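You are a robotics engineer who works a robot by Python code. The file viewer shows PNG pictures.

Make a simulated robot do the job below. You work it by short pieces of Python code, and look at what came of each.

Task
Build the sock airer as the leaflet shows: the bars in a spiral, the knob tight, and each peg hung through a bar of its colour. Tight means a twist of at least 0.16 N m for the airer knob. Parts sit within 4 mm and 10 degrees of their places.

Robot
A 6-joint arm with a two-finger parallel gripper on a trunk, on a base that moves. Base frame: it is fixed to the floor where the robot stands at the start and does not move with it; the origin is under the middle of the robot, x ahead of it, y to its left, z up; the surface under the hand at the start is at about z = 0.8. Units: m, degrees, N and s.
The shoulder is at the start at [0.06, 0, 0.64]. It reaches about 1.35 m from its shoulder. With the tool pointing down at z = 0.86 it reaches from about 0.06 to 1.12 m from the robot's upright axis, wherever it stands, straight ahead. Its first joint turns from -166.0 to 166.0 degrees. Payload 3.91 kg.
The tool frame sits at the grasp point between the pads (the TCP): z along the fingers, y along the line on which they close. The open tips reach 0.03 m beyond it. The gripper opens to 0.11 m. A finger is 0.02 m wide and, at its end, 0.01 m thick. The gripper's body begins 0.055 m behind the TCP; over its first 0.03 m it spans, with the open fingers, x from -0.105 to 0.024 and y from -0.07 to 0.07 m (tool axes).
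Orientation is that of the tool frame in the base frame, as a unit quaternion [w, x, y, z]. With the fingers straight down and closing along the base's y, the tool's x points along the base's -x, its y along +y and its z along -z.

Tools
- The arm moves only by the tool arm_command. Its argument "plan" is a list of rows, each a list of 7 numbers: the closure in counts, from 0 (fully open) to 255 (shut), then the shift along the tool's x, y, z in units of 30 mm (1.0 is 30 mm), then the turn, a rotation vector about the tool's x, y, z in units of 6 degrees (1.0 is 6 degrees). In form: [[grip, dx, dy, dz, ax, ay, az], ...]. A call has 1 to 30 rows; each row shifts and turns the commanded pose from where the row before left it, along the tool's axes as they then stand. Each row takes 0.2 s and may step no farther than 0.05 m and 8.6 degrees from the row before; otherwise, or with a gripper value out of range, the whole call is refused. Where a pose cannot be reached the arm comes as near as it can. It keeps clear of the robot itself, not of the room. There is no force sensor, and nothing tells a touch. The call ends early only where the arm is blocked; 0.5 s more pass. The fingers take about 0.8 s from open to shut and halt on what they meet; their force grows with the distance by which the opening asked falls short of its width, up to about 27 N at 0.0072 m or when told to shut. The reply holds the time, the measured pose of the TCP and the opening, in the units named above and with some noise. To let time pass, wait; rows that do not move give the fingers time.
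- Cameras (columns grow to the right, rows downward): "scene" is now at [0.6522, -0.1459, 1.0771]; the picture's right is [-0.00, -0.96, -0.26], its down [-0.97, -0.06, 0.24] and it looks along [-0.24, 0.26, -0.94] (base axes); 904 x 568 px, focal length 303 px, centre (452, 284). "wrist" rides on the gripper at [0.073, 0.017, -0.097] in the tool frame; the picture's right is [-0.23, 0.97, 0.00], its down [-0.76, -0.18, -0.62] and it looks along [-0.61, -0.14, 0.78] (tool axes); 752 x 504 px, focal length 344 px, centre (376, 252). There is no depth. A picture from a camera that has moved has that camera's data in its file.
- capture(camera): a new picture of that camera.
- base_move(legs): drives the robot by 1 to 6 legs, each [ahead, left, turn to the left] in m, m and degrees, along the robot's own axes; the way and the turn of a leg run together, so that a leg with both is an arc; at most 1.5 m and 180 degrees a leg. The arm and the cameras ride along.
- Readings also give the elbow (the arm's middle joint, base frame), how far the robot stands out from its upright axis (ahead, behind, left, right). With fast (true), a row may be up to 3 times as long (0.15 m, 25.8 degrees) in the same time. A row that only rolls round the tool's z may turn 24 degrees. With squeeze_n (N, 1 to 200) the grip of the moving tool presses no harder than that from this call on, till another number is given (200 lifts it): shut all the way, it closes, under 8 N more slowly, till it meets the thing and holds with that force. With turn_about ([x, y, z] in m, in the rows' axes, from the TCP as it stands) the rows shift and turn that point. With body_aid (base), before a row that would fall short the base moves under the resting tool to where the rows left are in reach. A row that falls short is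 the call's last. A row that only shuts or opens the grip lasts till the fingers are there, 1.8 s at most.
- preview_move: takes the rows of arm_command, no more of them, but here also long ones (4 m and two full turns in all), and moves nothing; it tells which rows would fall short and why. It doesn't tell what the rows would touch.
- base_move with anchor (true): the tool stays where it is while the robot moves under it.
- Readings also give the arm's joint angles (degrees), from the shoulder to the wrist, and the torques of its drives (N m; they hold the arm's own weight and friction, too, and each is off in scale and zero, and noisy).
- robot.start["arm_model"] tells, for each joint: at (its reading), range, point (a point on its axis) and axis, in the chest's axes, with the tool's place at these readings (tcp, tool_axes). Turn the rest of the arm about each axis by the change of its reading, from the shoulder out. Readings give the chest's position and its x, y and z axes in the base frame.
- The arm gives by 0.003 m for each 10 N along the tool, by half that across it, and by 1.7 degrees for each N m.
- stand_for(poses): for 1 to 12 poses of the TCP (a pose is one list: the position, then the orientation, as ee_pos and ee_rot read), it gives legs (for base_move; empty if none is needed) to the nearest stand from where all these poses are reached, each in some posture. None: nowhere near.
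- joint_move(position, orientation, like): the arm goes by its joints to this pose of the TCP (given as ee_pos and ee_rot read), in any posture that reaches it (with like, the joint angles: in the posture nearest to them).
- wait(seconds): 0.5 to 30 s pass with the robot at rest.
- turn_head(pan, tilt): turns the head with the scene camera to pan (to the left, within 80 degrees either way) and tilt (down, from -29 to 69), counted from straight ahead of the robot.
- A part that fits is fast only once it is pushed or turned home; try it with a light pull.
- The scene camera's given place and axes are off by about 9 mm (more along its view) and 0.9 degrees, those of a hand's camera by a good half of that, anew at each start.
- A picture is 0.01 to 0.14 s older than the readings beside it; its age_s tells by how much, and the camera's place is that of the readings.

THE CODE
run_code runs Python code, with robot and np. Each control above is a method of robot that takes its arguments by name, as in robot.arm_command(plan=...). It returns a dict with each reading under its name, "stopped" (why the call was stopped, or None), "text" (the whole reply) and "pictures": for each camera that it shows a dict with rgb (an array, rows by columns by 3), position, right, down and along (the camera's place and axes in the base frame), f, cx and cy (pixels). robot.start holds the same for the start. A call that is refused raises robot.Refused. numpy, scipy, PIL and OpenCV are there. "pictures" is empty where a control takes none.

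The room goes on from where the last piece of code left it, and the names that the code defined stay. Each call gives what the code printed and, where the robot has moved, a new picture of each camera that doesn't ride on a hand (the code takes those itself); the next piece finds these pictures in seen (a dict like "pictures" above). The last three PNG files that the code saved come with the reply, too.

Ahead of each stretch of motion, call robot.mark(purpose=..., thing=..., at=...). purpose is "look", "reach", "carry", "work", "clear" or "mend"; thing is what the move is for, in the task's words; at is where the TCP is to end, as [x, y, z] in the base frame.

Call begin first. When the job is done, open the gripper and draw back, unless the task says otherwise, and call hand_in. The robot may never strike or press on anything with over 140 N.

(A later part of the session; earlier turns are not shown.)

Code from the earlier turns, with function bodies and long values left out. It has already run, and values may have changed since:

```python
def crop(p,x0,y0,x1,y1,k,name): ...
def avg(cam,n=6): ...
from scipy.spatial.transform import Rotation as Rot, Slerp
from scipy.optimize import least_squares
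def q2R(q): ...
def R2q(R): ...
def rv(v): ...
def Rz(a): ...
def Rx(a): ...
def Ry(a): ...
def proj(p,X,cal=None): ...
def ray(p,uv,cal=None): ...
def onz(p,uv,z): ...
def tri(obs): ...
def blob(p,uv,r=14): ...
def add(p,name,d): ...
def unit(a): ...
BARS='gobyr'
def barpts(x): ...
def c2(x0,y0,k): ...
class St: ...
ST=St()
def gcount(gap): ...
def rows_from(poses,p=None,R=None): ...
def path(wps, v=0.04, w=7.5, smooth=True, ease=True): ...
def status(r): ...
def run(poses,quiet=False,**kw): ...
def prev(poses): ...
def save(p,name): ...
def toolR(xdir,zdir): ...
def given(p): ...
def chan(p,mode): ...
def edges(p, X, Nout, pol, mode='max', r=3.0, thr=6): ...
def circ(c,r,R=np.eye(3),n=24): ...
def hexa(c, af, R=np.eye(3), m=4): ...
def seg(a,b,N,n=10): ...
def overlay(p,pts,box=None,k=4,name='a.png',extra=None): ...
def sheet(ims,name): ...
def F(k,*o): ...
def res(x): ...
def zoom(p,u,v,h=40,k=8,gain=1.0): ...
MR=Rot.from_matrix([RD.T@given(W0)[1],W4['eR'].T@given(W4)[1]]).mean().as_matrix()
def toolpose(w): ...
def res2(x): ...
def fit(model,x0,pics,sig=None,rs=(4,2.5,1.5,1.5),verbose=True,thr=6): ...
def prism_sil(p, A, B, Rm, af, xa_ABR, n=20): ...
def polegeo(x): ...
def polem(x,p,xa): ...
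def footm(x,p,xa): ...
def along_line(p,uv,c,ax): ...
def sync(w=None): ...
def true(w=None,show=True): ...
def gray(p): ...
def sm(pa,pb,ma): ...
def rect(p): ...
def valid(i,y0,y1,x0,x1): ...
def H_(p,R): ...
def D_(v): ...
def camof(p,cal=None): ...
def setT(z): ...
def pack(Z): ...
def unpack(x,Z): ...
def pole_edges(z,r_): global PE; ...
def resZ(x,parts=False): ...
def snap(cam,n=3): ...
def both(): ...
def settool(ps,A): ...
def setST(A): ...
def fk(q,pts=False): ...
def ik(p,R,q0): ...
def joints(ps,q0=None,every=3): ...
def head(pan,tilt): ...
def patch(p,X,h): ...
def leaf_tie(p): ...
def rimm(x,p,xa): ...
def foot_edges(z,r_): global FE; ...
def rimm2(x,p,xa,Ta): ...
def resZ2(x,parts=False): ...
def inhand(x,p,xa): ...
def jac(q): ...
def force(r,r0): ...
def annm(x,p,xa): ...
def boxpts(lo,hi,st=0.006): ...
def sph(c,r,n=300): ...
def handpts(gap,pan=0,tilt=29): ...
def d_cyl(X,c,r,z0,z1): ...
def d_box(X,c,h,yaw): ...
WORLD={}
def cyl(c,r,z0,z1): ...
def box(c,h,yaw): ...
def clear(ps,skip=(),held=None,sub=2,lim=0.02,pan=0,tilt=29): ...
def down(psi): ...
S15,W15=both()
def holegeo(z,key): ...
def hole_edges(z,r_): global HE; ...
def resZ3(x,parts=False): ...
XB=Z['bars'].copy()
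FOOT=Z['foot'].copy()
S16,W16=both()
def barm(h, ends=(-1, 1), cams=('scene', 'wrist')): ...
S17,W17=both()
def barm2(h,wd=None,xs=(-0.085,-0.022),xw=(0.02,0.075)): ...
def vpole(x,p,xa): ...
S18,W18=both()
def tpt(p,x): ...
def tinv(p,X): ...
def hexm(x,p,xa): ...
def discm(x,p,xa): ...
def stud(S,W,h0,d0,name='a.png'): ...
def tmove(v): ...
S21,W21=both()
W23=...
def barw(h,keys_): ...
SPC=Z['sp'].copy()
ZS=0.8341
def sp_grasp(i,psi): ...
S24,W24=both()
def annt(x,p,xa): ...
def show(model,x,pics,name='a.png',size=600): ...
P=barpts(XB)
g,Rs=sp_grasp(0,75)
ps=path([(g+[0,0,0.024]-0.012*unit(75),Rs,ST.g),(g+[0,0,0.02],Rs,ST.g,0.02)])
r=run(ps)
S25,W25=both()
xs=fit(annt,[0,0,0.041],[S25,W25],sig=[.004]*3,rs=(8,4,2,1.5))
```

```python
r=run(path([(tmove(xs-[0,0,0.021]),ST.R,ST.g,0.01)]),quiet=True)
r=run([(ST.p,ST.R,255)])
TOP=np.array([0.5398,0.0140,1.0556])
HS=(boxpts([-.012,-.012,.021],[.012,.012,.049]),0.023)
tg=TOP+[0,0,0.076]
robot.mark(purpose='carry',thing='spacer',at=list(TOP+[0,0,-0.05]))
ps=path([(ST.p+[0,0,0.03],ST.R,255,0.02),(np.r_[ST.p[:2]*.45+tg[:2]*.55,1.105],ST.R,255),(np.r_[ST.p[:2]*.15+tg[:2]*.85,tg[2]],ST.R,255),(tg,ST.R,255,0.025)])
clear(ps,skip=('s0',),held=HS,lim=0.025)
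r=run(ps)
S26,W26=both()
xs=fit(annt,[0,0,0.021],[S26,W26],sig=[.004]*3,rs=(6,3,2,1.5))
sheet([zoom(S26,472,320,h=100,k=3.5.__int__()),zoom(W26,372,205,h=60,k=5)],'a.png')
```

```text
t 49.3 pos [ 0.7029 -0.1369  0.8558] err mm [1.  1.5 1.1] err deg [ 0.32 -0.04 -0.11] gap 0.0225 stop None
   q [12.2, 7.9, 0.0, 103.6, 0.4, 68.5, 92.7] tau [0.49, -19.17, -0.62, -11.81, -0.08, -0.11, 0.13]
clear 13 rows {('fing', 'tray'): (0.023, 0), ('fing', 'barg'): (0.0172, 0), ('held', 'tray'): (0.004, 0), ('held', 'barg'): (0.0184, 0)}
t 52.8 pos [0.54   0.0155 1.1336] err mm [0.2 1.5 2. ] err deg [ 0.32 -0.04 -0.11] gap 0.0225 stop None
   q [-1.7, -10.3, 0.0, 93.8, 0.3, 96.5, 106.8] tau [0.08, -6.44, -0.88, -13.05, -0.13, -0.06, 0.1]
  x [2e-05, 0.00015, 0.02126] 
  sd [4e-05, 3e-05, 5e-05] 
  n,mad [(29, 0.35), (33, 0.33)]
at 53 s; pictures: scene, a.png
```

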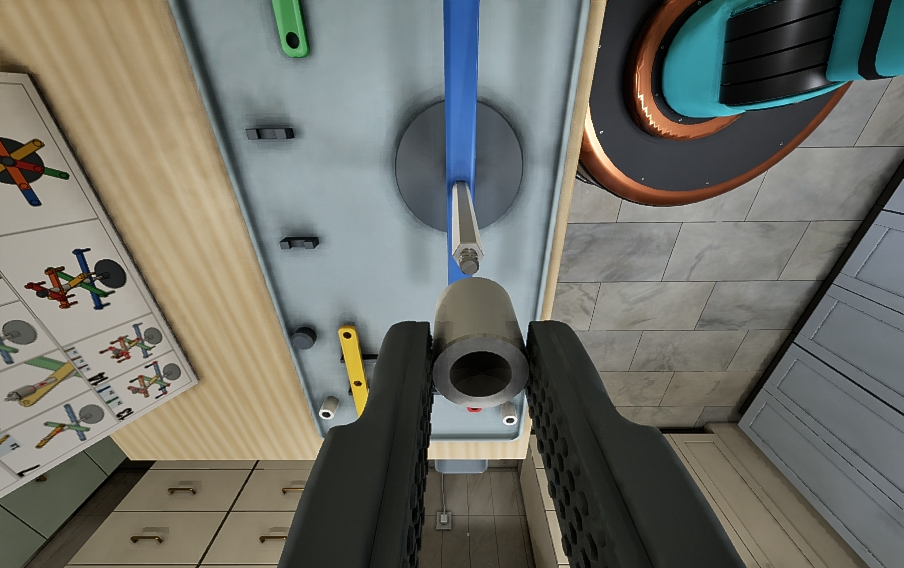

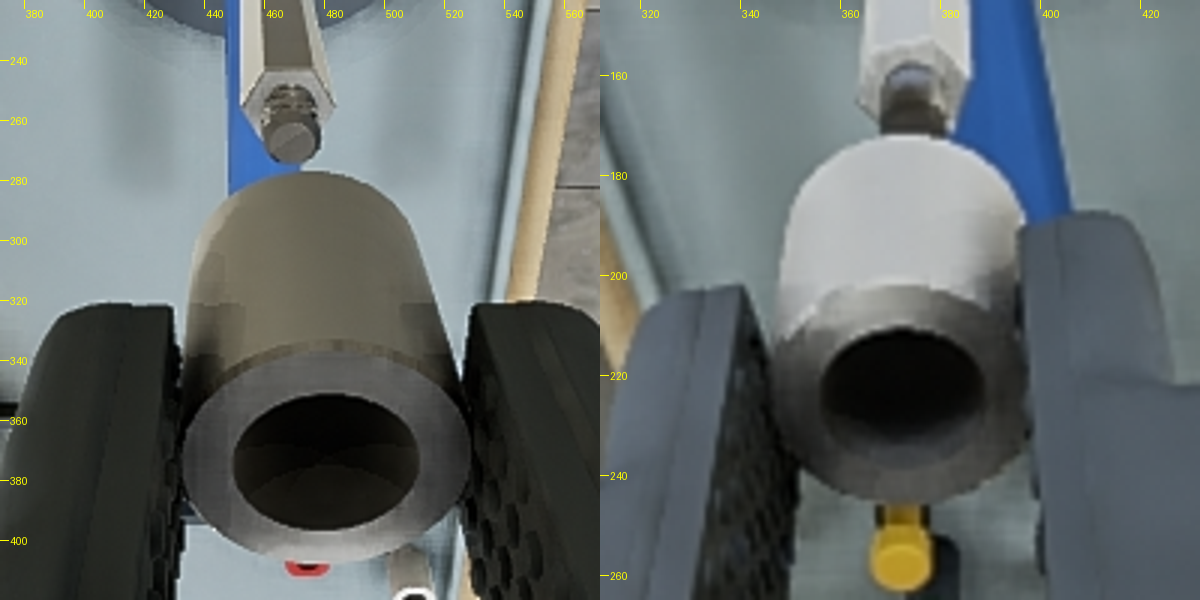

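```python
def cyl_sil(p,A,B,r,A0,B0,n=12):
    C,_=camof(p); ax=(B0-A0)/np.linalg.norm(B0-A0); v=C-A0; v-=ax*(v@ax); d=np.linalg.norm(v); v/=d; s=np.cross(ax,v); out=[]
    for sg in (1,-1):
        N=v*r/d+sg*s*np.sqrt(1-(r/d)**2); out.append(seg(A+r*N,B+r*N,N,n))
    return out
def facing(p,c0,r,R0,n,sign=1,lim=0.25):
    X,T,N=circ(c0,r,R0,n); v=camof(p)[0]-X; v-=np.outer(v@R0[:,2],R0[:,2]); v/=np.linalg.norm(v,axis=1,keepdims=True); return sign*(v*N).sum(1)>lim
def spacerm(x,p,xa):
    def geo(x): A=p['tool']@H_(x[:3],rv([x[3],x[4],0])); return A[:3,3],A[:3,:3]
    c,R=geo(x); c0,R0=geo(xa); L=0.0277
    out=[(*circ(c,0.0072,R,n=36),1,'mean')]
    k=facing(p,c0+R0[:,2]*L,.012,R0,48); X,T,N=circ(c+R[:,2]*L,0.012,R,48); out.append((X[k],T[k],N[k],0,'mean'))
    out+=[(*e,0,'mean') for e in cyl_sil(p,c+R[:,2]*.013,c+R[:,2]*.026,.012,c0,c0+R0[:,2]*L,8)]
    return out
def behind(p,X,occ):
    # True where the sight line to X passes a held cylinder (tool frame: centre xy, radius, z0, z1)
    if occ is None: return np.zeros(len(X),bool)
    A=p['tool']; Y=(X-A[:3,3])@A[:3,:3]; C=p['M'][:3,3]; b=np.zeros(len(X),bool)
    for (cx,cy,r,z0,z1) in occ:
        for z in np.linspace(z0,z1,12):
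            t=(z-C[2])/(Y[:,2]-C[2]); Q=C+(Y-C)*t[:,None]; b|=(t<1)&(np.hypot(Q[:,0]-cx,Q[:,1]-cy)<r+0.0012)
    return b
def polet(occ,L=0.05):
    # x: hex top centre in the tool frame, tilts, yaw of flats
    def m(x,p,xa):
        def geo(x): A=p['tool']@H_(x[:3],rv([x[3],x[4],0])@Rz(x[5])); return A[:3,3],A[:3,:3]
        def feats(x):
            c,R=geo(x); c0,R0=geo(xa)
            o=[(*e,0,'mean') for e in prism_sil(p,c+R[:,2]*.002,c+R[:,2]*L,R,0.012,(c0+R0[:,2]*.002,c0+R0[:,2]*L,R0),20)]
            X,T,N=hexa(c+R[:,2]*0.0002,0.0116,R,m=5); X0,_,N0=hexa(c0,0.0116,R0,m=5); k=((camof(p)[0]-X0)*N0).sum(1)>-0.01
            o.append((X[k],T[k],N[k],0,'mean'))
            o.append((*circ(c-R[:,2]*0.012,0.00305,R,n=20),0,'mean'))
            return o
        out=[]
        for a,b in zip(feats(x),feats(xa)):
            k=~behind(p,b[0],occ)
            if k.any(): out.append((a[0][k],a[1][k],a[2][k],a[3],a[4]))
        return out
    return m
def sp_measure(S,W,xs0,top0,L=0.05,name='a.png'):
    xs=fit(spacerm,xs0,[S,W],sig=[.002]*3+[1,1],rs=(3,2,1.5),thr=3)
    bot=xs[:3]+rv([xs[3],xs[4],0])@[0,0,.028]; occ=[(bot[0],bot[1],.012,xs[2],bot[2])]
    up=S['tool'][:3,:3].T@[0,0,-1]; psi=np.degrees(np.arctan2(S['tool'][1,0],S['tool'][0,0]))
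    m=polet(occ,L); xp=fit(m,np.r_[top0,-np.degrees(up[1]),np.degrees(up[0]),(psi-75+30)%60-30],[S,W],sig=[.002,.002,.002,.4,.4,1],rs=(4,2.5,1.5,1.2),thr=3)
    print('spacer bottom',(bot*1000).round(2),'hex top',(xp[:3]*1000).round(2),'down in tool',up)
    show(lambda x,p,xa:spacerm(xs,p,xs)+m(xp,p,xp),xp,[S,W],name,size=800)
    return xs,bot,xp
xs,bot,xp=sp_measure(S26,W26,np.r_[xs,0,0],tinv(S26,TOP-[0,0,.012]))
```

```text
x [-0.00014, 0.00013, 0.02109, 0.01378, 0.41862] 
  sd [5e-05, 3e-05, 4e-05, 0.1169, 0.14385] 
  n,mad [(67, 0.16), (61, 0.27)]
  x [-0.00158, 0.00053, 0.08801, -0.00733, 0.42642, 0.47993] 
  sd [6e-05, 4e-05, 0.00015, 0.0919, 0.27499, 1.197] 
  n,mad [(67, 0.36), (57, 0.18)]
spacer bottom [ 0.06  0.13 49.09] hex top [-1.58  0.53 88.01] down in tool [-0.0056  0.0007  1.    ]
at 53 s; pictures: a.png
```

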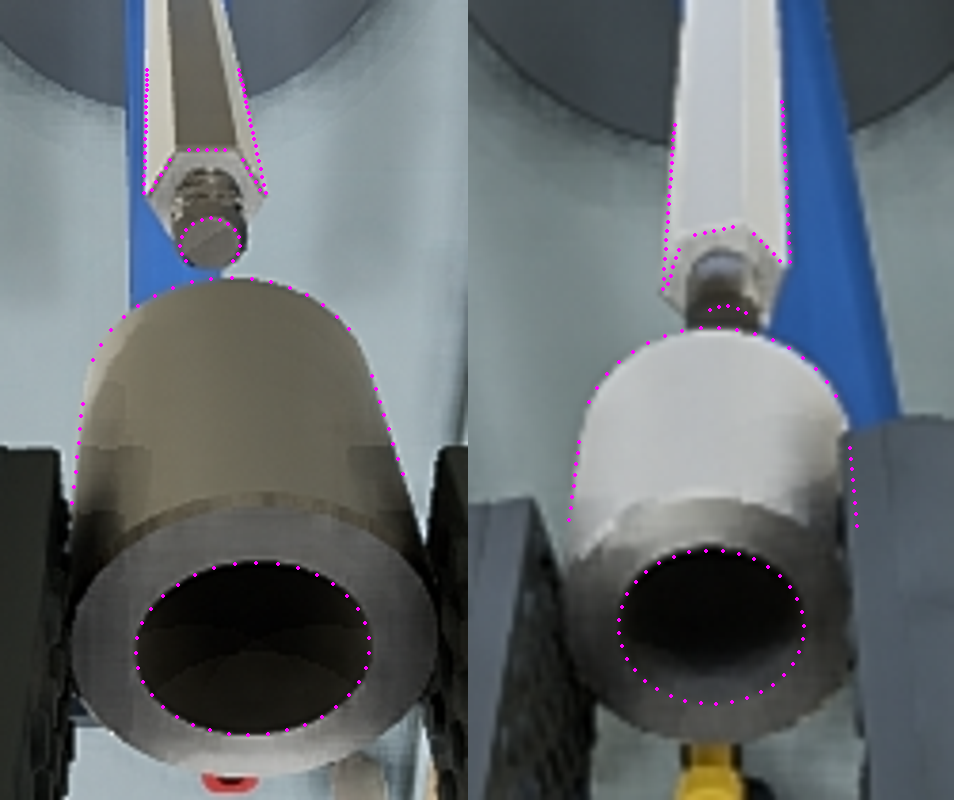

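```python
r0=ST.last
mv=xp[:3]-bot-[0,0,.002]
r=run(path([(tmove(mv*[1,1,0.55]),ST.R,255,0.012),(tmove(mv),ST.R,255,0.008)])); force(r,r0)
S27,W27=both()
def line_measure(S,W,xs0,xp0,L=0.07,name='a.png'):
    xs=fit(spacerm,xs0,[S,W],sig=[.002]*3+[1,1],rs=(2,1.5),thr=3)
    bot=xs[:3]+rv([xs[3],xs[4],0])@[0,0,.028]; occ=[(bot[0],bot[1],.012,xs[2],bot[2])]
    m=polet(occ,L); xp=fit(m,xp0,[S,W],sig=[.002,.002,.0001,.1,.1,.3],rs=(3,2,1.5,1.2),thr=3)
    print('top-bottom mm',((xp[:3]-bot)*1000).round(2))
    show(lambda x,p,xa:spacerm(xs,p,xs)+m(xp,p,xp),xp,[S,W],name,size=800)
    return xs,bot,xp
xs,bot,xp=line_measure(S27,W27,xs,np.r_[xp[:3]-mv,xp[3:]])
```

```text
t 54.4 pos [0.5401 0.012  1.0962] err mm [ 0.3 -0.3  1.5] err deg [ 0.34  0.12 -0.11] gap 0.0225 stop None
   q [-1.3, -10.9, 0.0, 98.3, 0.3, 92.6, 106.4] tau [-0.4, -5.78, -0.3, -12.91, -0.12, -0.09, 0.27]
   push N [ 0.3  0.3 -0.5] dtau [-0.48  0.66  0.14  0.01 -0.03  0.17]
  x [-0.00011, 0.00013, 0.02113, 0.07192, 0.42354] 
  sd [6e-05, 3e-05, 5e-05, 0.10914, 0.13446] 
  n,mad [(67, 0.17), (58, 0.26)]
  x [0.00195, -0.00035, 0.05109, -0.09088, 0.40088, 0.46817] 
  sd [0.00022, 0.00012, 0.0001, 0.13639, 0.10951, 0.29699] 
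  n,mad [(25, 0.18), (29, 0.15)]
top-bottom mm [ 1.85 -0.45  1.96]
at 54 s; pictures: scene, a.png
```

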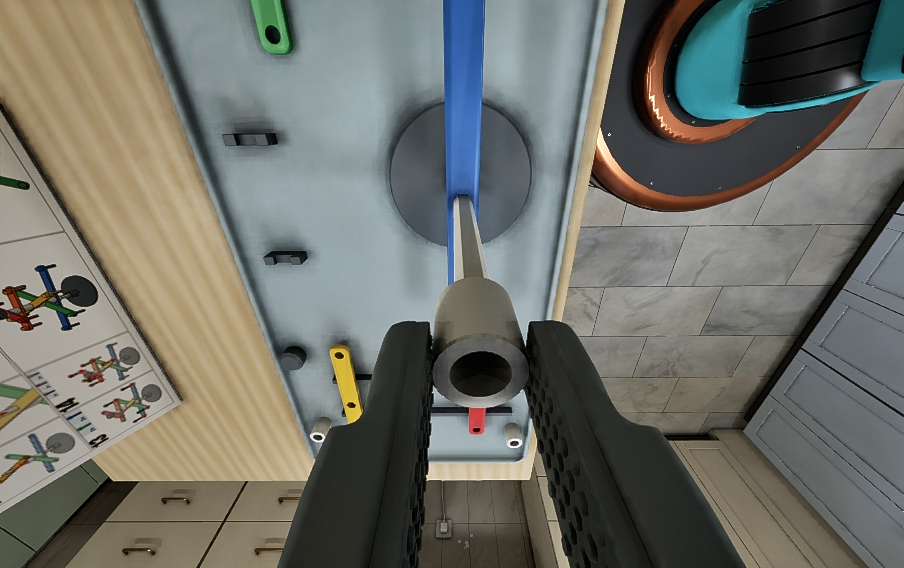

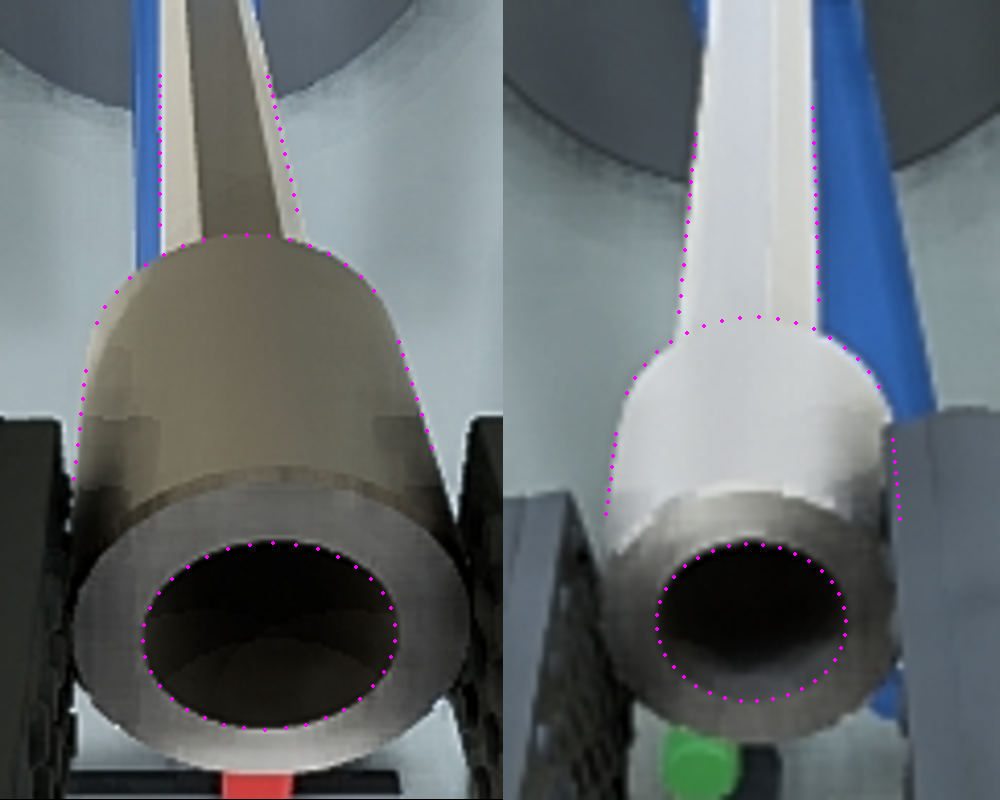

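```python
MAP={}
P=barpts(XB)
for b in 'goyr':
    i=BARS.index(b)
    MAP[b+'C']=(*hexa(P[b+'C'],0.0124,Rz(XB[4+4*i]),m=3),1,'max')
    for e in 'LR': MAP[b+e]=(*circ(P[b+e],0.0058,n=16),1,'max')
for i in (1,2,3): MAP['s%d'%i]=(*circ(np.r_[SPC[i],ZS],0.0072,n=16),1,'mean')
MAP['rim']=(*circ([FOOT[0],FOOT[1],FOOT[5]],FOOT[6],n=90),1,'max')
def handhide(p,X):
    # sight lines that pass the fingers, the gripper's body or what is between the fingers
    A=p['tool']; Y=(X-A[:3,3])@A[:3,:3]; C=p['M'][:3,3]; b=np.zeros(len(X),bool); gp=p['gap']
    for z in np.linspace(-0.06 if p['cam']=='wrist' else -0.025,0.05,23):
        t=(z-C[2])/(Y[:,2]-C[2]); Q=C+(Y-C)*t[:,None]; ok=(t>0)&(t<1)
        if z<=-0.055: b|=ok&(Q[:,0]<0.026)&(np.abs(Q[:,1])<0.06)
        elif z<=0.031: b|=ok&(np.abs(Q[:,0])<0.014)&(np.abs(Q[:,1])<gp/2+0.02)
        else: b|=ok&(np.hypot(Q[:,0],Q[:,1])<0.014)
    return b
def localize(pics,extra=None,verbose=True,rs=(3,2,1.5)):
    A0=H_(pics[0]['ee'],pics[0]['eR']); x=np.zeros(6)
    for r_ in rs:
        settool(pics,A0@D_(x)); M=[]
        for p in pics:
            for k,(X,T,N,pol,mode) in list(MAP.items())+list((extra or {}).items()):
                m,n,ok,g=edges(p,(X,T),N,pol,mode,r_,10); ok&=~handhide(p,X)
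                if k=='rim':
                    v=X-camof(p)[0]; v/=np.linalg.norm(v,axis=1,keepdims=True); ok&=(v*N).sum(1)>0.0
                if ok.sum()>=5: M.append((p,k,X[ok],m[ok],n[ok]))
        def f(x):
            settool(pics,A0@D_(x)); return np.concatenate([((proj(p,X)-m)*n).sum(1)/0.4 for p,k,X,m,n in M]+[x/np.array([.001]*3+[.12]*3)])
        s=least_squares(f,x,loss='cauchy',x_scale=[.001]*3+[.1]*3); x=s.x
    e=f(x); sd=np.sqrt(np.diag(np.linalg.inv(s.jac.T@s.jac)))
    if verbose: print('loc mm',(x[:3]*1000).round(2),'deg',x[3:].round(2),'sd',(sd[:3]*1000).round(2),'mad px',round(np.median(np.abs(e))*.4,2),[(p['cam'][0],k,len(X)) for p,k,X,m,n in M])
    return A0@D_(x)
A26=localize([S26,W26]); A27=localize([S27,W27])
xs26,bot26,xp26=sp_measure(S26,W26,xs,np.array([-.0016,.0005,.088]),name='b.png')
Xtop=tpt(S26,xp26[:3]); print('hex top world',Xtop,'in tool now',(tinv(S27,Xtop)-bot)*1000)
m=polet([(0,0,.012,.021,.0875)],0.07); fit(m,xp26,[S26,W26],sig=[.002,.002,.0001,.1,.1,.3],rs=(3,2,1.5,1.2),thr=3)
sheet([zoom(S26,469,258,h=25,k=14),zoom(W26,375,163,h=20,k=17)],'a.png')
```

```text
loc mm [ 0.01 -1.05  1.27] deg [-0.08 -0.02 -0.27] sd [0.4  0.84 0.3 ] mad px 0.2 [('s', 'gL', 5), ('s', 'rim', 51), ('w', 'gC', 18), ('w', 'gL', 16), ('w', 'gR', 16), ('w', 'oC', 18), ('w', 'oL', 16), ('w', 'oR', 16), ('w', 'rim', 49)]
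loc mm [ 0.06 -0.44  1.82] deg [-0.06 -0.05 -0.27] sd [0.35 0.6  0.29] mad px 0.22 [('s', 'gL', 6), ('s', 'rim', 55), ('w', 'gC', 18), ('w', 'gL', 16), ('w', 'gR', 16), ('w', 'oC', 18), ('w', 'oL', 16), ('w', 'oR', 16), ('w', 'rim', 48)]
  x [-0.00014, 0.00013, 0.02109, 0.01303, 0.43005] 
  sd [5e-05, 3e-05, 4e-05, 0.11707, 0.14232] 
  n,mad [(67, 0.16), (61, 0.27)]
  x [-0.00244, 0.00045, 0.08566, -0.10112, 1.76232, 0.29932] 
  sd [6e-05, 5e-05, 0.00017, 0.09519, 0.26259, 0.92086] 
  n,mad [(63, 0.37), (44, 0.18)]
spacer bottom [ 0.07  0.13 49.09] hex top [-2.44  0.45 85.66] down in tool [-0.0052 -0.0006  1.    ]
hex top world [0.539  0.0137 1.0467] in tool now [ 1.0045 -1.0806 -1.4033]
  x [-0.00297, 0.00052, 0.08566, -0.07569, 1.75181, 0.28042] 
  sd [0.00023, 0.0001, 0.0001, 0.10154, 0.10117, 0.30088] 
  n,mad [(24, 0.29), (19, 0.2)]
at 54 s; pictures: b.png, a.png
```

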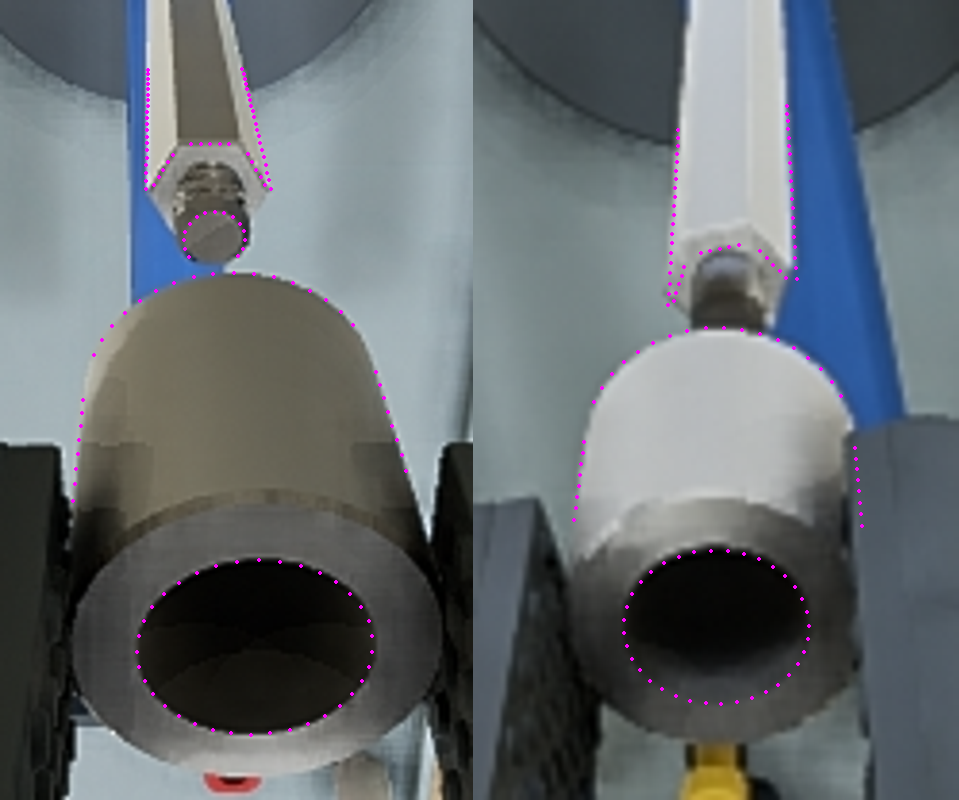

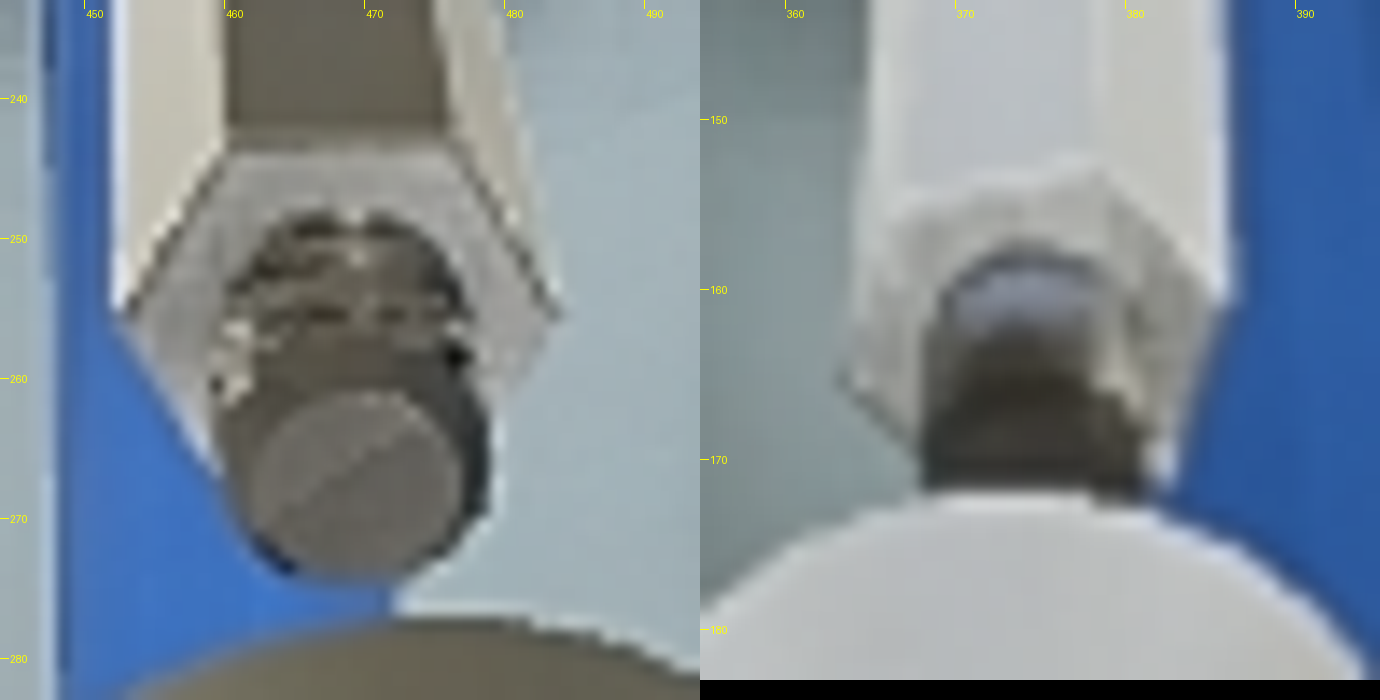

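```python
Xa,ea=tri([(S26,np.array([452.2,255.6])),(W26,np.array([386.3,160.3]))]); Xb,eb=tri([(S26,np.array([484.2,255.4])),(W26,np.array([363.0,165.3]))])
Xtop=(Xa+Xb)/2+[0,0,.0003]; print(Xa,Xb,ea,eb,np.linalg.norm(Xa-Xb),'tool26',tinv(S26,Xtop)*1000, 'disc',tinv(S26,onz(S26,(469.3,267.7),Xtop[2]+.012))*1000)
print('world',Xtop,'now',(tinv(S27,Xtop)-bot)*1000)
print('moved in tool26',tinv(S26,S27['tool'][:3,3])*1000,'asked',mv*1000, np.degrees(Rot.from_matrix(A26[:3,:3].T@A27[:3,:3]).as_rotvec()))
```

```text
[0.5458 0.0129 1.0431] [0.5323 0.0165 1.0431] [np.float64(0.0), np.float64(0.0)] [np.float64(0.4), np.float64(0.3)] 0.013969683297955957 tool26 [-1.5027  0.2977 88.9288] disc [-1.5682  0.4228 76.9283]
world [0.5391 0.0147 1.0434] now [ 1.9446 -1.2207  1.8667]
moved in tool26 [-3.5017  1.5773 37.9341] asked [-1.646   0.3997 36.9229] [ 0.1772 -0.0516 -0.0049]
at 54 s; pictures: none, as the robot has not moved
```

```python
r0=ST.last
mv=np.array([.0018,-.0005,.0005])
r=run([(tmove(mv*.5),ST.R,255),(tmove(mv),ST.R,255)]); force(r,r0)
S28,W28=both(); localize([S28,W28]); print('now',(tinv(S28,Xtop)-bot)*1000)
xs,bot,xp=line_measure(S28,W28,xs,np.r_[.0001,.0001,.0506,xp[3:]])
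```

```text
t 55.3 pos [0.5399 0.0135 1.0948] err mm [ 0.2 -0.7  0.6] err deg [ 0.32 -0.04 -0.11] gap 0.0225 stop None
   q [-1.5, -10.9, 0.0, 98.4, 0.3, 92.6, 106.5] tau [-1.64, -5.56, -0.1, -12.22, 0.15, -0.01, 0.27]
   push N [-0.5  1.6 -1.1] dtau [-1.24  0.22  0.69  0.27  0.08  0.  ]
loc mm [-0.08 -1.37  0.76] deg [-0.06 -0.04 -0.27] sd [0.35 0.65 0.28] mad px 0.21 [('s', 'gL', 6), ('s', 'rim', 47), ('w', 'gC', 18), ('w', 'gL', 16), ('w', 'gR', 16), ('w', 'oC', 18), ('w', 'oL', 16), ('w', 'oR', 16), ('w', 'rim', 46)]
now [0.6632 0.1421 1.519 ]
  x [-0.00012, 0.00013, 0.02111, 0.0384, 0.40302] 
  sd [5e-05, 3e-05, 5e-05, 0.10749, 0.1285] 
  n,mad [(68, 0.15), (59, 0.29)]
  x [0.0007, 0.00042, 0.0506, -0.16135, 0.38593, 0.44569] 
  sd [0.0002, 0.0001, 0.0001, 0.12283, 0.10267, 0.29897] 
  n,mad [(27, 0.21), (28, 0.14)]
top-bottom mm [0.62 0.31 1.49]
at 55 s; pictures: scene, a.png
```

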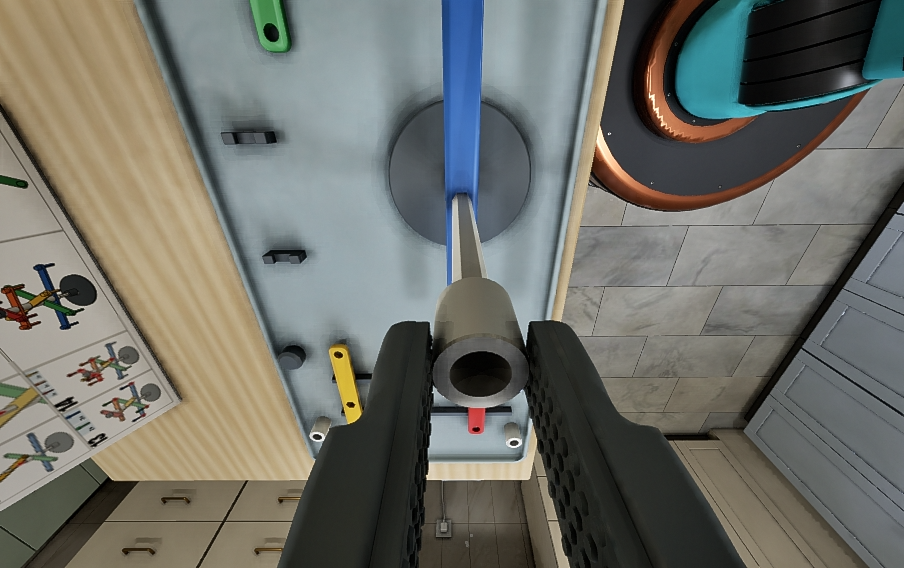

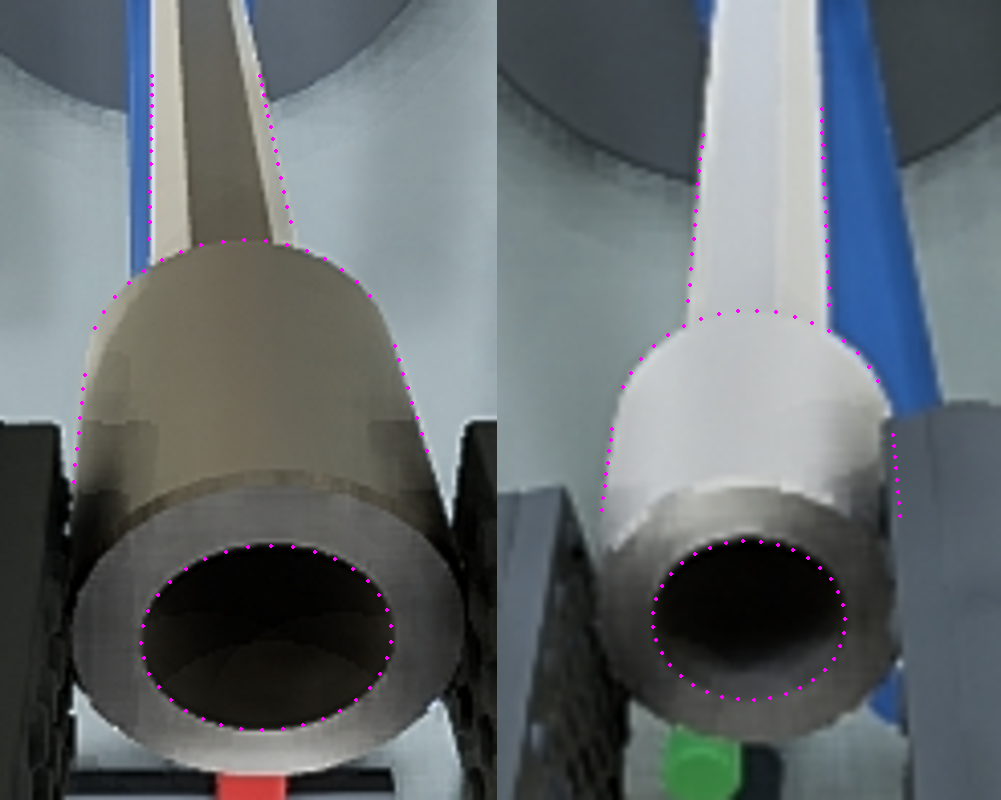

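```python
r0=ST.last
r=run([(tmove([.0006,.0002,z_]),ST.R,255) for z_ in (.0005,.002,.0035,.005)]); f=force(r,r0)
S29,W29=both(); localize([S29,W29]); print('now',(tinv(S29,Xtop)-bot)*1000)
xs2=fit(spacerm,xs,[S29,W29],sig=[.002]*3+[1,1],rs=(3,2,1.5),thr=3)
```

```text
t 56.6 pos [0.5397 0.0156 1.0912] err mm [-0.4  0.9  2. ] err deg [ 0.32 -0.04 -0.11] gap 0.0225 stop None
   q [-1.7, -10.9, 0.0, 98.9, 0.3, 92.1, 106.7] tau [-0.56, -6.1, -0.38, -13.26, 0.07, -0.22, 0.14]
   push N [ 1.  -0.8  1.8] dtau [ 1.08 -0.54 -1.04 -0.08 -0.21 -0.13]
loc mm [-0.78 -0.67  1.54] deg [-0.1  -0.03 -0.28] sd [0.38 0.78 0.25] mad px 0.21 [('s', 'rim', 53), ('w', 'gC', 18), ('w', 'gL', 16), ('w', 'gR', 16), ('w', 'oC', 18), ('w', 'oL', 16), ('w', 'oR', 16), ('w', 'rim', 47)]
now [-0.588   0.1263 -2.8571]
  x [-0.00016, 0.00013, 0.02108, 0.01654, 0.43455] 
  sd [5e-05, 3e-05, 4e-05, 0.10675, 0.12477] 
  n,mad [(68, 0.15), (62, 0.26)]
at 57 s; pictures: scene
```

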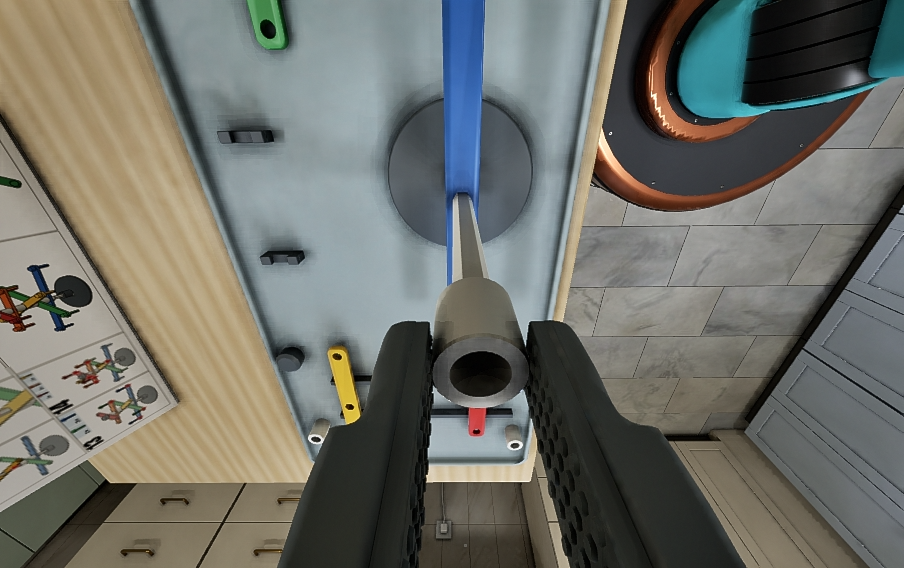

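```python
r0=ST.last
p_=tmove([-.0003,0,0]); r=run(path([(p_+[0,0,-0.082],ST.R,255,0.014)])); f=force(r,r0)
robot.mark(purpose='clear',thing='spacer',at=list(ST.p+[0,0,0.09]))
r=run([(ST.p,ST.R,gcount(0.04))]); S30,W30=both(); save(W30,'a.png')
```

```text
t 58.6 pos [0.5385 0.0143 1.0089] err mm [-1.5 -0.1  1.7] err deg [ 0.25  0.05 -0.11] gap 0.0225 stop None
   q [-1.7, -11.4, 0.0, 107.7, 0.3, 83.6, 106.6] tau [-1.14, -5.21, -0.77, -13.06, 0.33, -0.15, 0.14]
   push N [-0.1  1.3 -0.7] dtau [-0.58  0.89  0.2   0.26  0.07  0.  ]
t 59.2 pos [0.5386 0.0147 1.0087] err mm [-1.4  0.3  1.5] err deg [ 0.34  0.12 -0.11] gap 0.0399 stop None
   q [-1.7, -11.3, 0.0, 107.7, 0.3, 83.7, 106.7] tau [0.06, -5.55, 0.19, -13.72, -0.04, 0.04, 0.03]
at 59 s; pictures: scene, a.png
```

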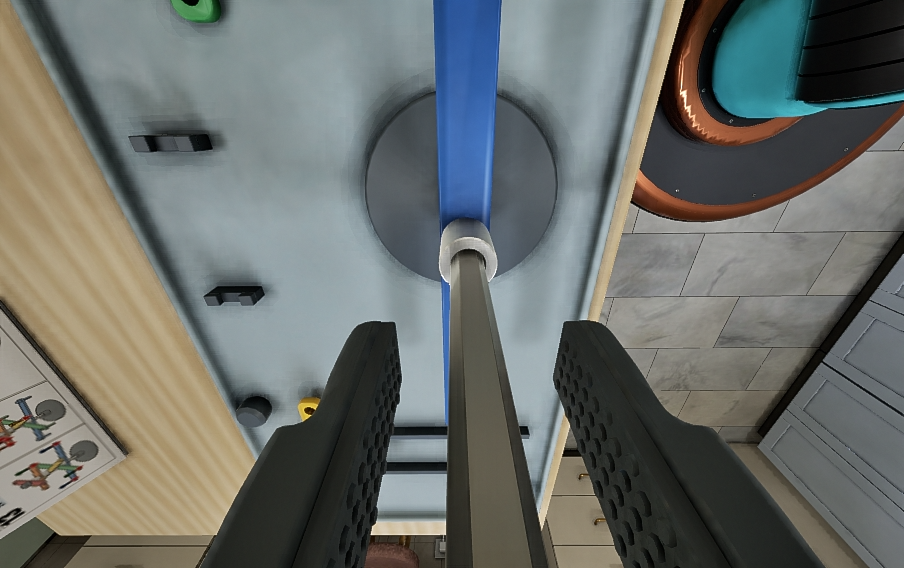

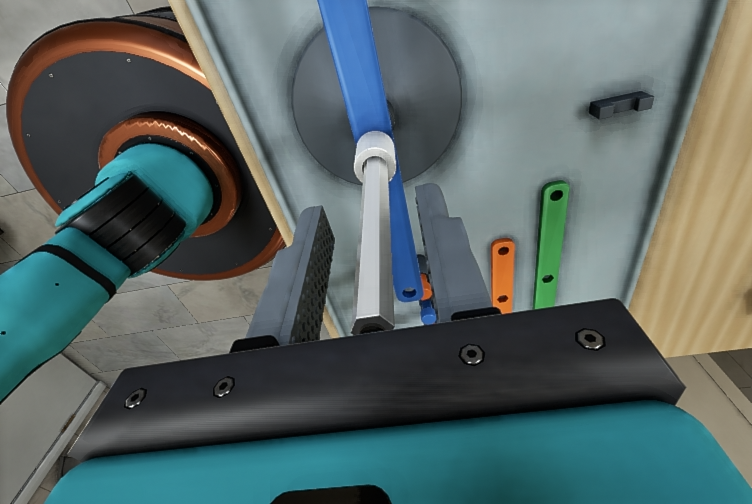

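```python
A=localize([S30,W30])
def outer(x,p,xa): return [(*circ(x[:3],0.0118,n=36),0,'mean'),(*circ(x[:3],0.0073,n=24),1,'mean')]
x=fit(outer,[.5394,.0143,.9275],[S30,W30],sig=[.002,.002,.005],rs=(3,2,1.5)); show(outer,x,[S30,W30],size=400)
ST.p=ST.p+np.array([-0.0008,0.0,0.0018]); ST.R=rv([.27,.0,-.2])@ST.R
del WORLD['s0']; WORLD['stack']=cyl(FOOT,.012,.89,.928)
def bar_grasp(b,off=0.036,flip=False):
    i=BARS.index(b); a=XB[4+4*i]+(180 if flip else 0); return barpts(XB)[b+'C']-off*unit(a)+[0,0,-0.0066+0.030],down(a)
gb,Rb=bar_grasp('g')
ps=path([(ST.p-0.03*unit(75)+[0,0,0.012],ST.R,ST.g,0.02),(ST.p-0.13*unit(75)+0.03*unit(-15)+[0,0,0.0],Rb,ST.g),(gb+0.02*unit(75)+[0,0,0.06],Rb,gcount(.04)),(gb+[0,0,0.025],Rb,gcount(.038),0.025)])
clear(ps,lim=0.025)
robot.mark(purpose='reach',thing='green bar',at=list(gb))
r=run(ps)
S31,W31=both()
xb=fit(barm2(0,xs=(-0.11,-0.03)),[0.036,0,0.0484,0,0,0,.0121],[S31,W31],sig=[.003,.003,.003,.3,1,1,.0001],rs=(8,4,2,1.5)); show(barm2(0,xs=(-0.11,-0.03)),xb,[S31,W31],'b.png')
```

```text
loc mm [-1.04 -0.25 -0.09] deg [ 0.02  0.1  -0.51] sd [0.35 0.38 0.14] mad px 0.22 [('s', 'rim', 60), ('w', 'gC', 18), ('w', 'gL', 16), ('w', 'oL', 16), ('w', 'rim', 31)]
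  x [0.53844, 0.01366, 0.92942] 
  sd [6e-05, 5e-05, 0.00012] 
  n,mad [(32, 0.34), (41, 0.32)]
clear 13 rows {('fing', 'pole'): (0.0129, 0), ('body', 'pole'): (0.0091, 0), ('fing', 'barg'): (0.0195, 12), ('fing', 'baro'): (0.0203, 12)}
t 63.3 pos [ 0.6201 -0.2794  0.8627] err mm [1.4 1.8 0.4] err deg [ 0.07 -0.09  0.11] gap 0.0388 stop None
   q [26.6, 4.9, 0.0, 106.5, 0.3, 68.3, 78.2] tau [-1.67, -16.9, 0.62, -12.78, -0.14, -0.02, 0.12]
  x [0.03525, -0.00151, 0.04814, -0.00642, 0.13865, 0.19671, 0.01208] 
  sd [3e-05, 2e-05, 4e-05, 0.264, 0.10753, 0.01923, 2e-05] 
  n,mad [(58, 0.12), (76, 0.08)]
at 63 s; pictures: scene, a.png, b.png
```

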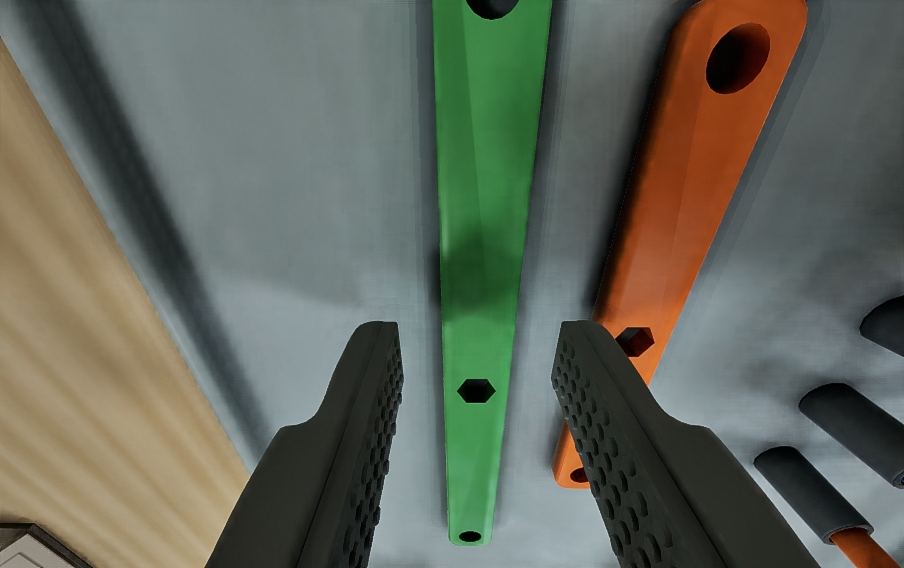

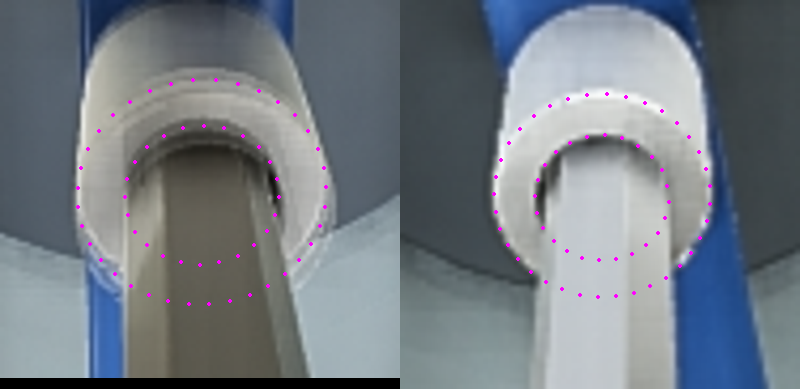

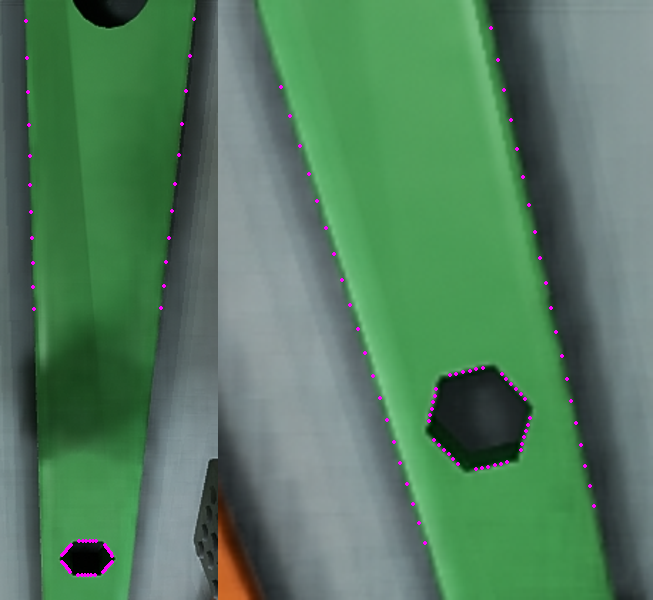

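```python
mv=xb[:3]-[0.036,0,0.0234]
r=run(path([(tmove(mv*[1,1,.55]),ST.R,ST.g,0.014),(tmove(mv),ST.R,ST.g,0.008)]),quiet=True)
S32,W32=both(); xb=fit(barm2(0),[0.036,0,0.0234,0,0,0,.0121],[S32,W32],sig=[.003,.003,.003,.3,1,1,.0001],rs=(6,3,2,1.5))
r=run([(ST.p,ST.R,255)])
for k in ('gC','gL','gR'): MAP.pop(k)
STUD=np.array([0.5393,0.0144,1.0555])
Rp=down(135.2); tg=STUD-Rp@np.array([0.036,0,0.0314+0.005])
robot.mark(purpose='carry',thing='green bar',at=list(STUD-Rp@np.array([0.036,0,-0.077])))
HB=(boxpts([0.036-0.125,-.012,.0234],[0.036+0.125,.012,.0314]),0.023)
ps=path([(ST.p+[0,0,0.03],ST.R,255,0.015),(np.r_[ST.p[:2]*0.8+tg[:2]*0.2,1.04],down(90),255),(np.r_[ST.p[:2]*0.55+tg[:2]*0.45,1.115],down(108),255),(tg+[0,0,0.02],Rp,255,0.03),(tg,Rp,255,0.012)])
clear(ps,skip=('barg',),held=HB,lim=0.025)
r=run(ps)
S33,W33=both(); save(W33,'a.png')
xb=fit(barm2(0),xb,[S33,W33],sig=[.003,.003,.003,.3,1,1,.0001],rs=(6,3,2,1.5))
localize([S33,W33]); print('stud - hole',(tinv(S33,STUD)-xb[:3])*1000)
sheet([zoom(W33,351,143,h=24,k=15)],'b.png')
```

```text
x [0.03592, 0.00038, 0.02246, 0.03404, -0.02135, 0.25207, 0.01211] 
  sd [4e-05, 2e-05, 5e-05, 0.29111, 0.07265, 0.01706, 2e-05] 
  n,mad [(64, 0.32), (76, 0.08)]
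t 65.2 pos [ 0.6193 -0.2806  0.8361] err mm [ 2.2  1.  -1.4] err deg [ 0.16 -0.02  0.11] gap 0.0226 stop None
   q [26.8, 5.5, 0.0, 108.5, 0.3, 65.7, 78.0] tau [-0.04, -16.87, -0.14, -13.03, 0.0, -0.1, 0.22]
clear 18 rows {('fing', 'tray'): (0.0048, 0), ('fing', 'baro'): (0.0142, 0), ('held', 'tray'): (0.0034, 0), ('held', 'baro'): (0.0235, 0), ('held', 'pole'): (0.004, 17), ('fing', 'pole'): (0.0221, 17)}
t 69.7 pos [ 0.5657 -0.0095  1.0914] err mm [ 0.9  1.5 -0.5] err deg [0.09 0.21 0.24] gap 0.0226 stop None
   q [1.0, -8.5, 0.0, 96.4, 0.0, 92.1, 43.5] tau [-0.4, -6.77, 0.58, -13.62, 0.02, -0.32, 0.1]
  x [0.03596, 0.00033, 0.02304, 1.65172, -0.16612, 0.58316, 0.01206] 
  sd [4e-05, 5e-05, 5e-05, 0.931, 0.11146, 0.02791, 4e-05] 
  n,mad [(29, 0.32), (67, 0.3)]
loc mm [ 1.4  -0.07  0.62] deg [-0.11 -0.24  0.01] sd [0.27 0.17 0.19] mad px 0.16 [('s', 'yC', 18), ('s', 'yL', 16), ('s', 'yR', 16), ('s', 'rC', 18), ('s', 'rL', 16), ('s', 'rR', 16), ('s', 's1', 16), ('s', 's2', 16), ('s', 's3', 16), ('s', 'rim', 20), ('w', 'oR', 16), ('w', 'yR', 11), ('w', 'rim', 26)]
stud - hole [-1.7644 -1.7779 12.2323]
at 70 s; pictures: scene, a.png, b.png
```

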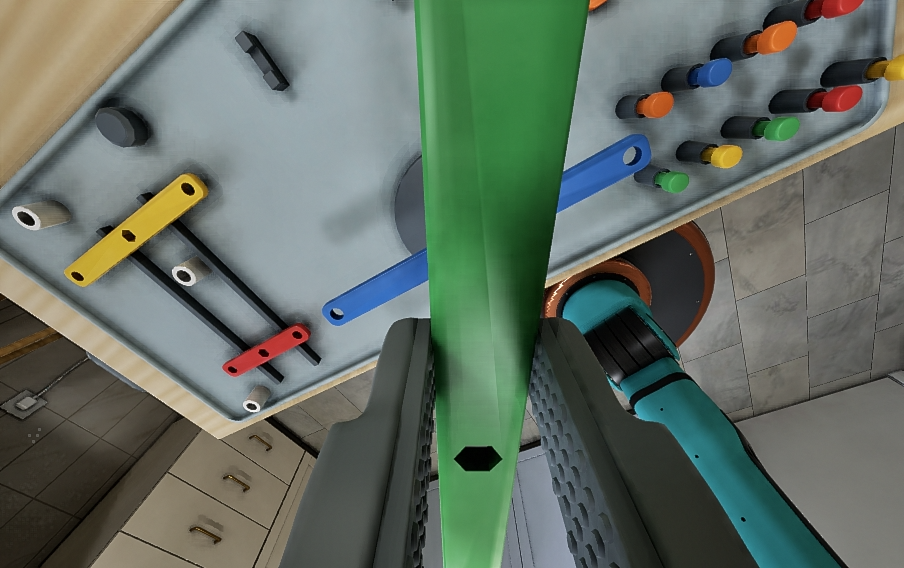

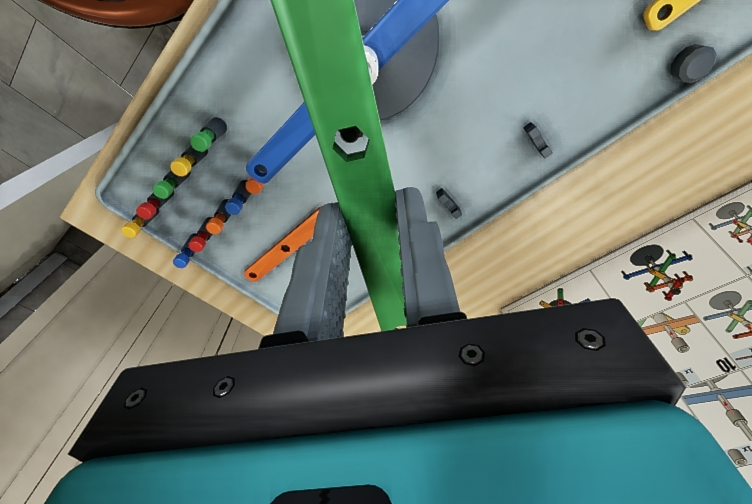

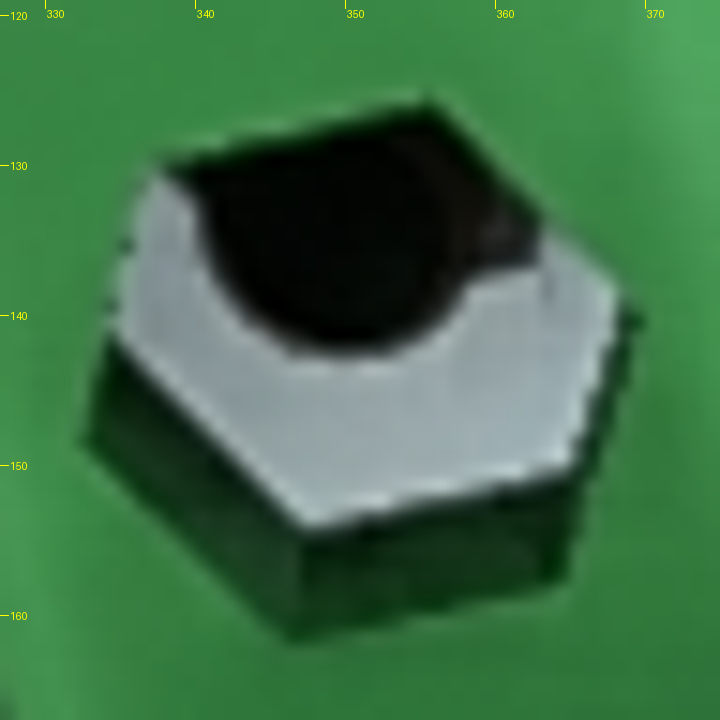

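```python
def relrot(S,W):
    Cs,Rs=given(S); Cw,Rw=given(W); return MR@Rw.T@Rs
R15=relrot(S15,W15)
for n,(S,W) in dict(s16=(S16,W16),s17=(S17,W17),s18=(S18,W18),s21=(S21,W21),s24=(S24,W24),s26=(S26,W26),s28=(S28,W28),s30=(S30,W30),s31=(S31,W31),s32=(S32,W32),s33=(S33,W33)).items():
    print(n,np.degrees(Rot.from_matrix(relrot(S,W)@R15.T).as_rotvec()).round(2))
print(ST.last['head pan, tilt'])
sheet([zoom(S17,420,335,h=25,k=10,gain=2),zoom(S26,420,335,h=25,k=10,gain=2),zoom(S33,420,335,h=25,k=10,gain=2)],'a.png')
sheet([zoom(W17,335,215,h=25,k=10,gain=2),zoom(W26,335,215,h=25,k=10,gain=2),zoom(W33,335,215,h=25,k=10,gain=2)],'b.png')
```

```text
s16 [0.08 0.09 0.  ]
s17 [ 0.07  0.06 -0.01]
s18 [ 0.08  0.09 -0.03]
s21 [ 0.13  0.04 -0.05]
s24 [-0.02 -0.03 -0.  ]
s26 [ 0.05 -0.01 -0.03]
s28 [-0.06 -0.08 -0.06]
s30 [ 0.02  0.01 -0.02]
s31 [-0.03  0.06 -0.11]
s32 [-0.01  0.1   0.01]
s33 [-0.    0.03 -0.01]
[0.0, 29.0]
at 70 s; pictures: a.png, b.png
```

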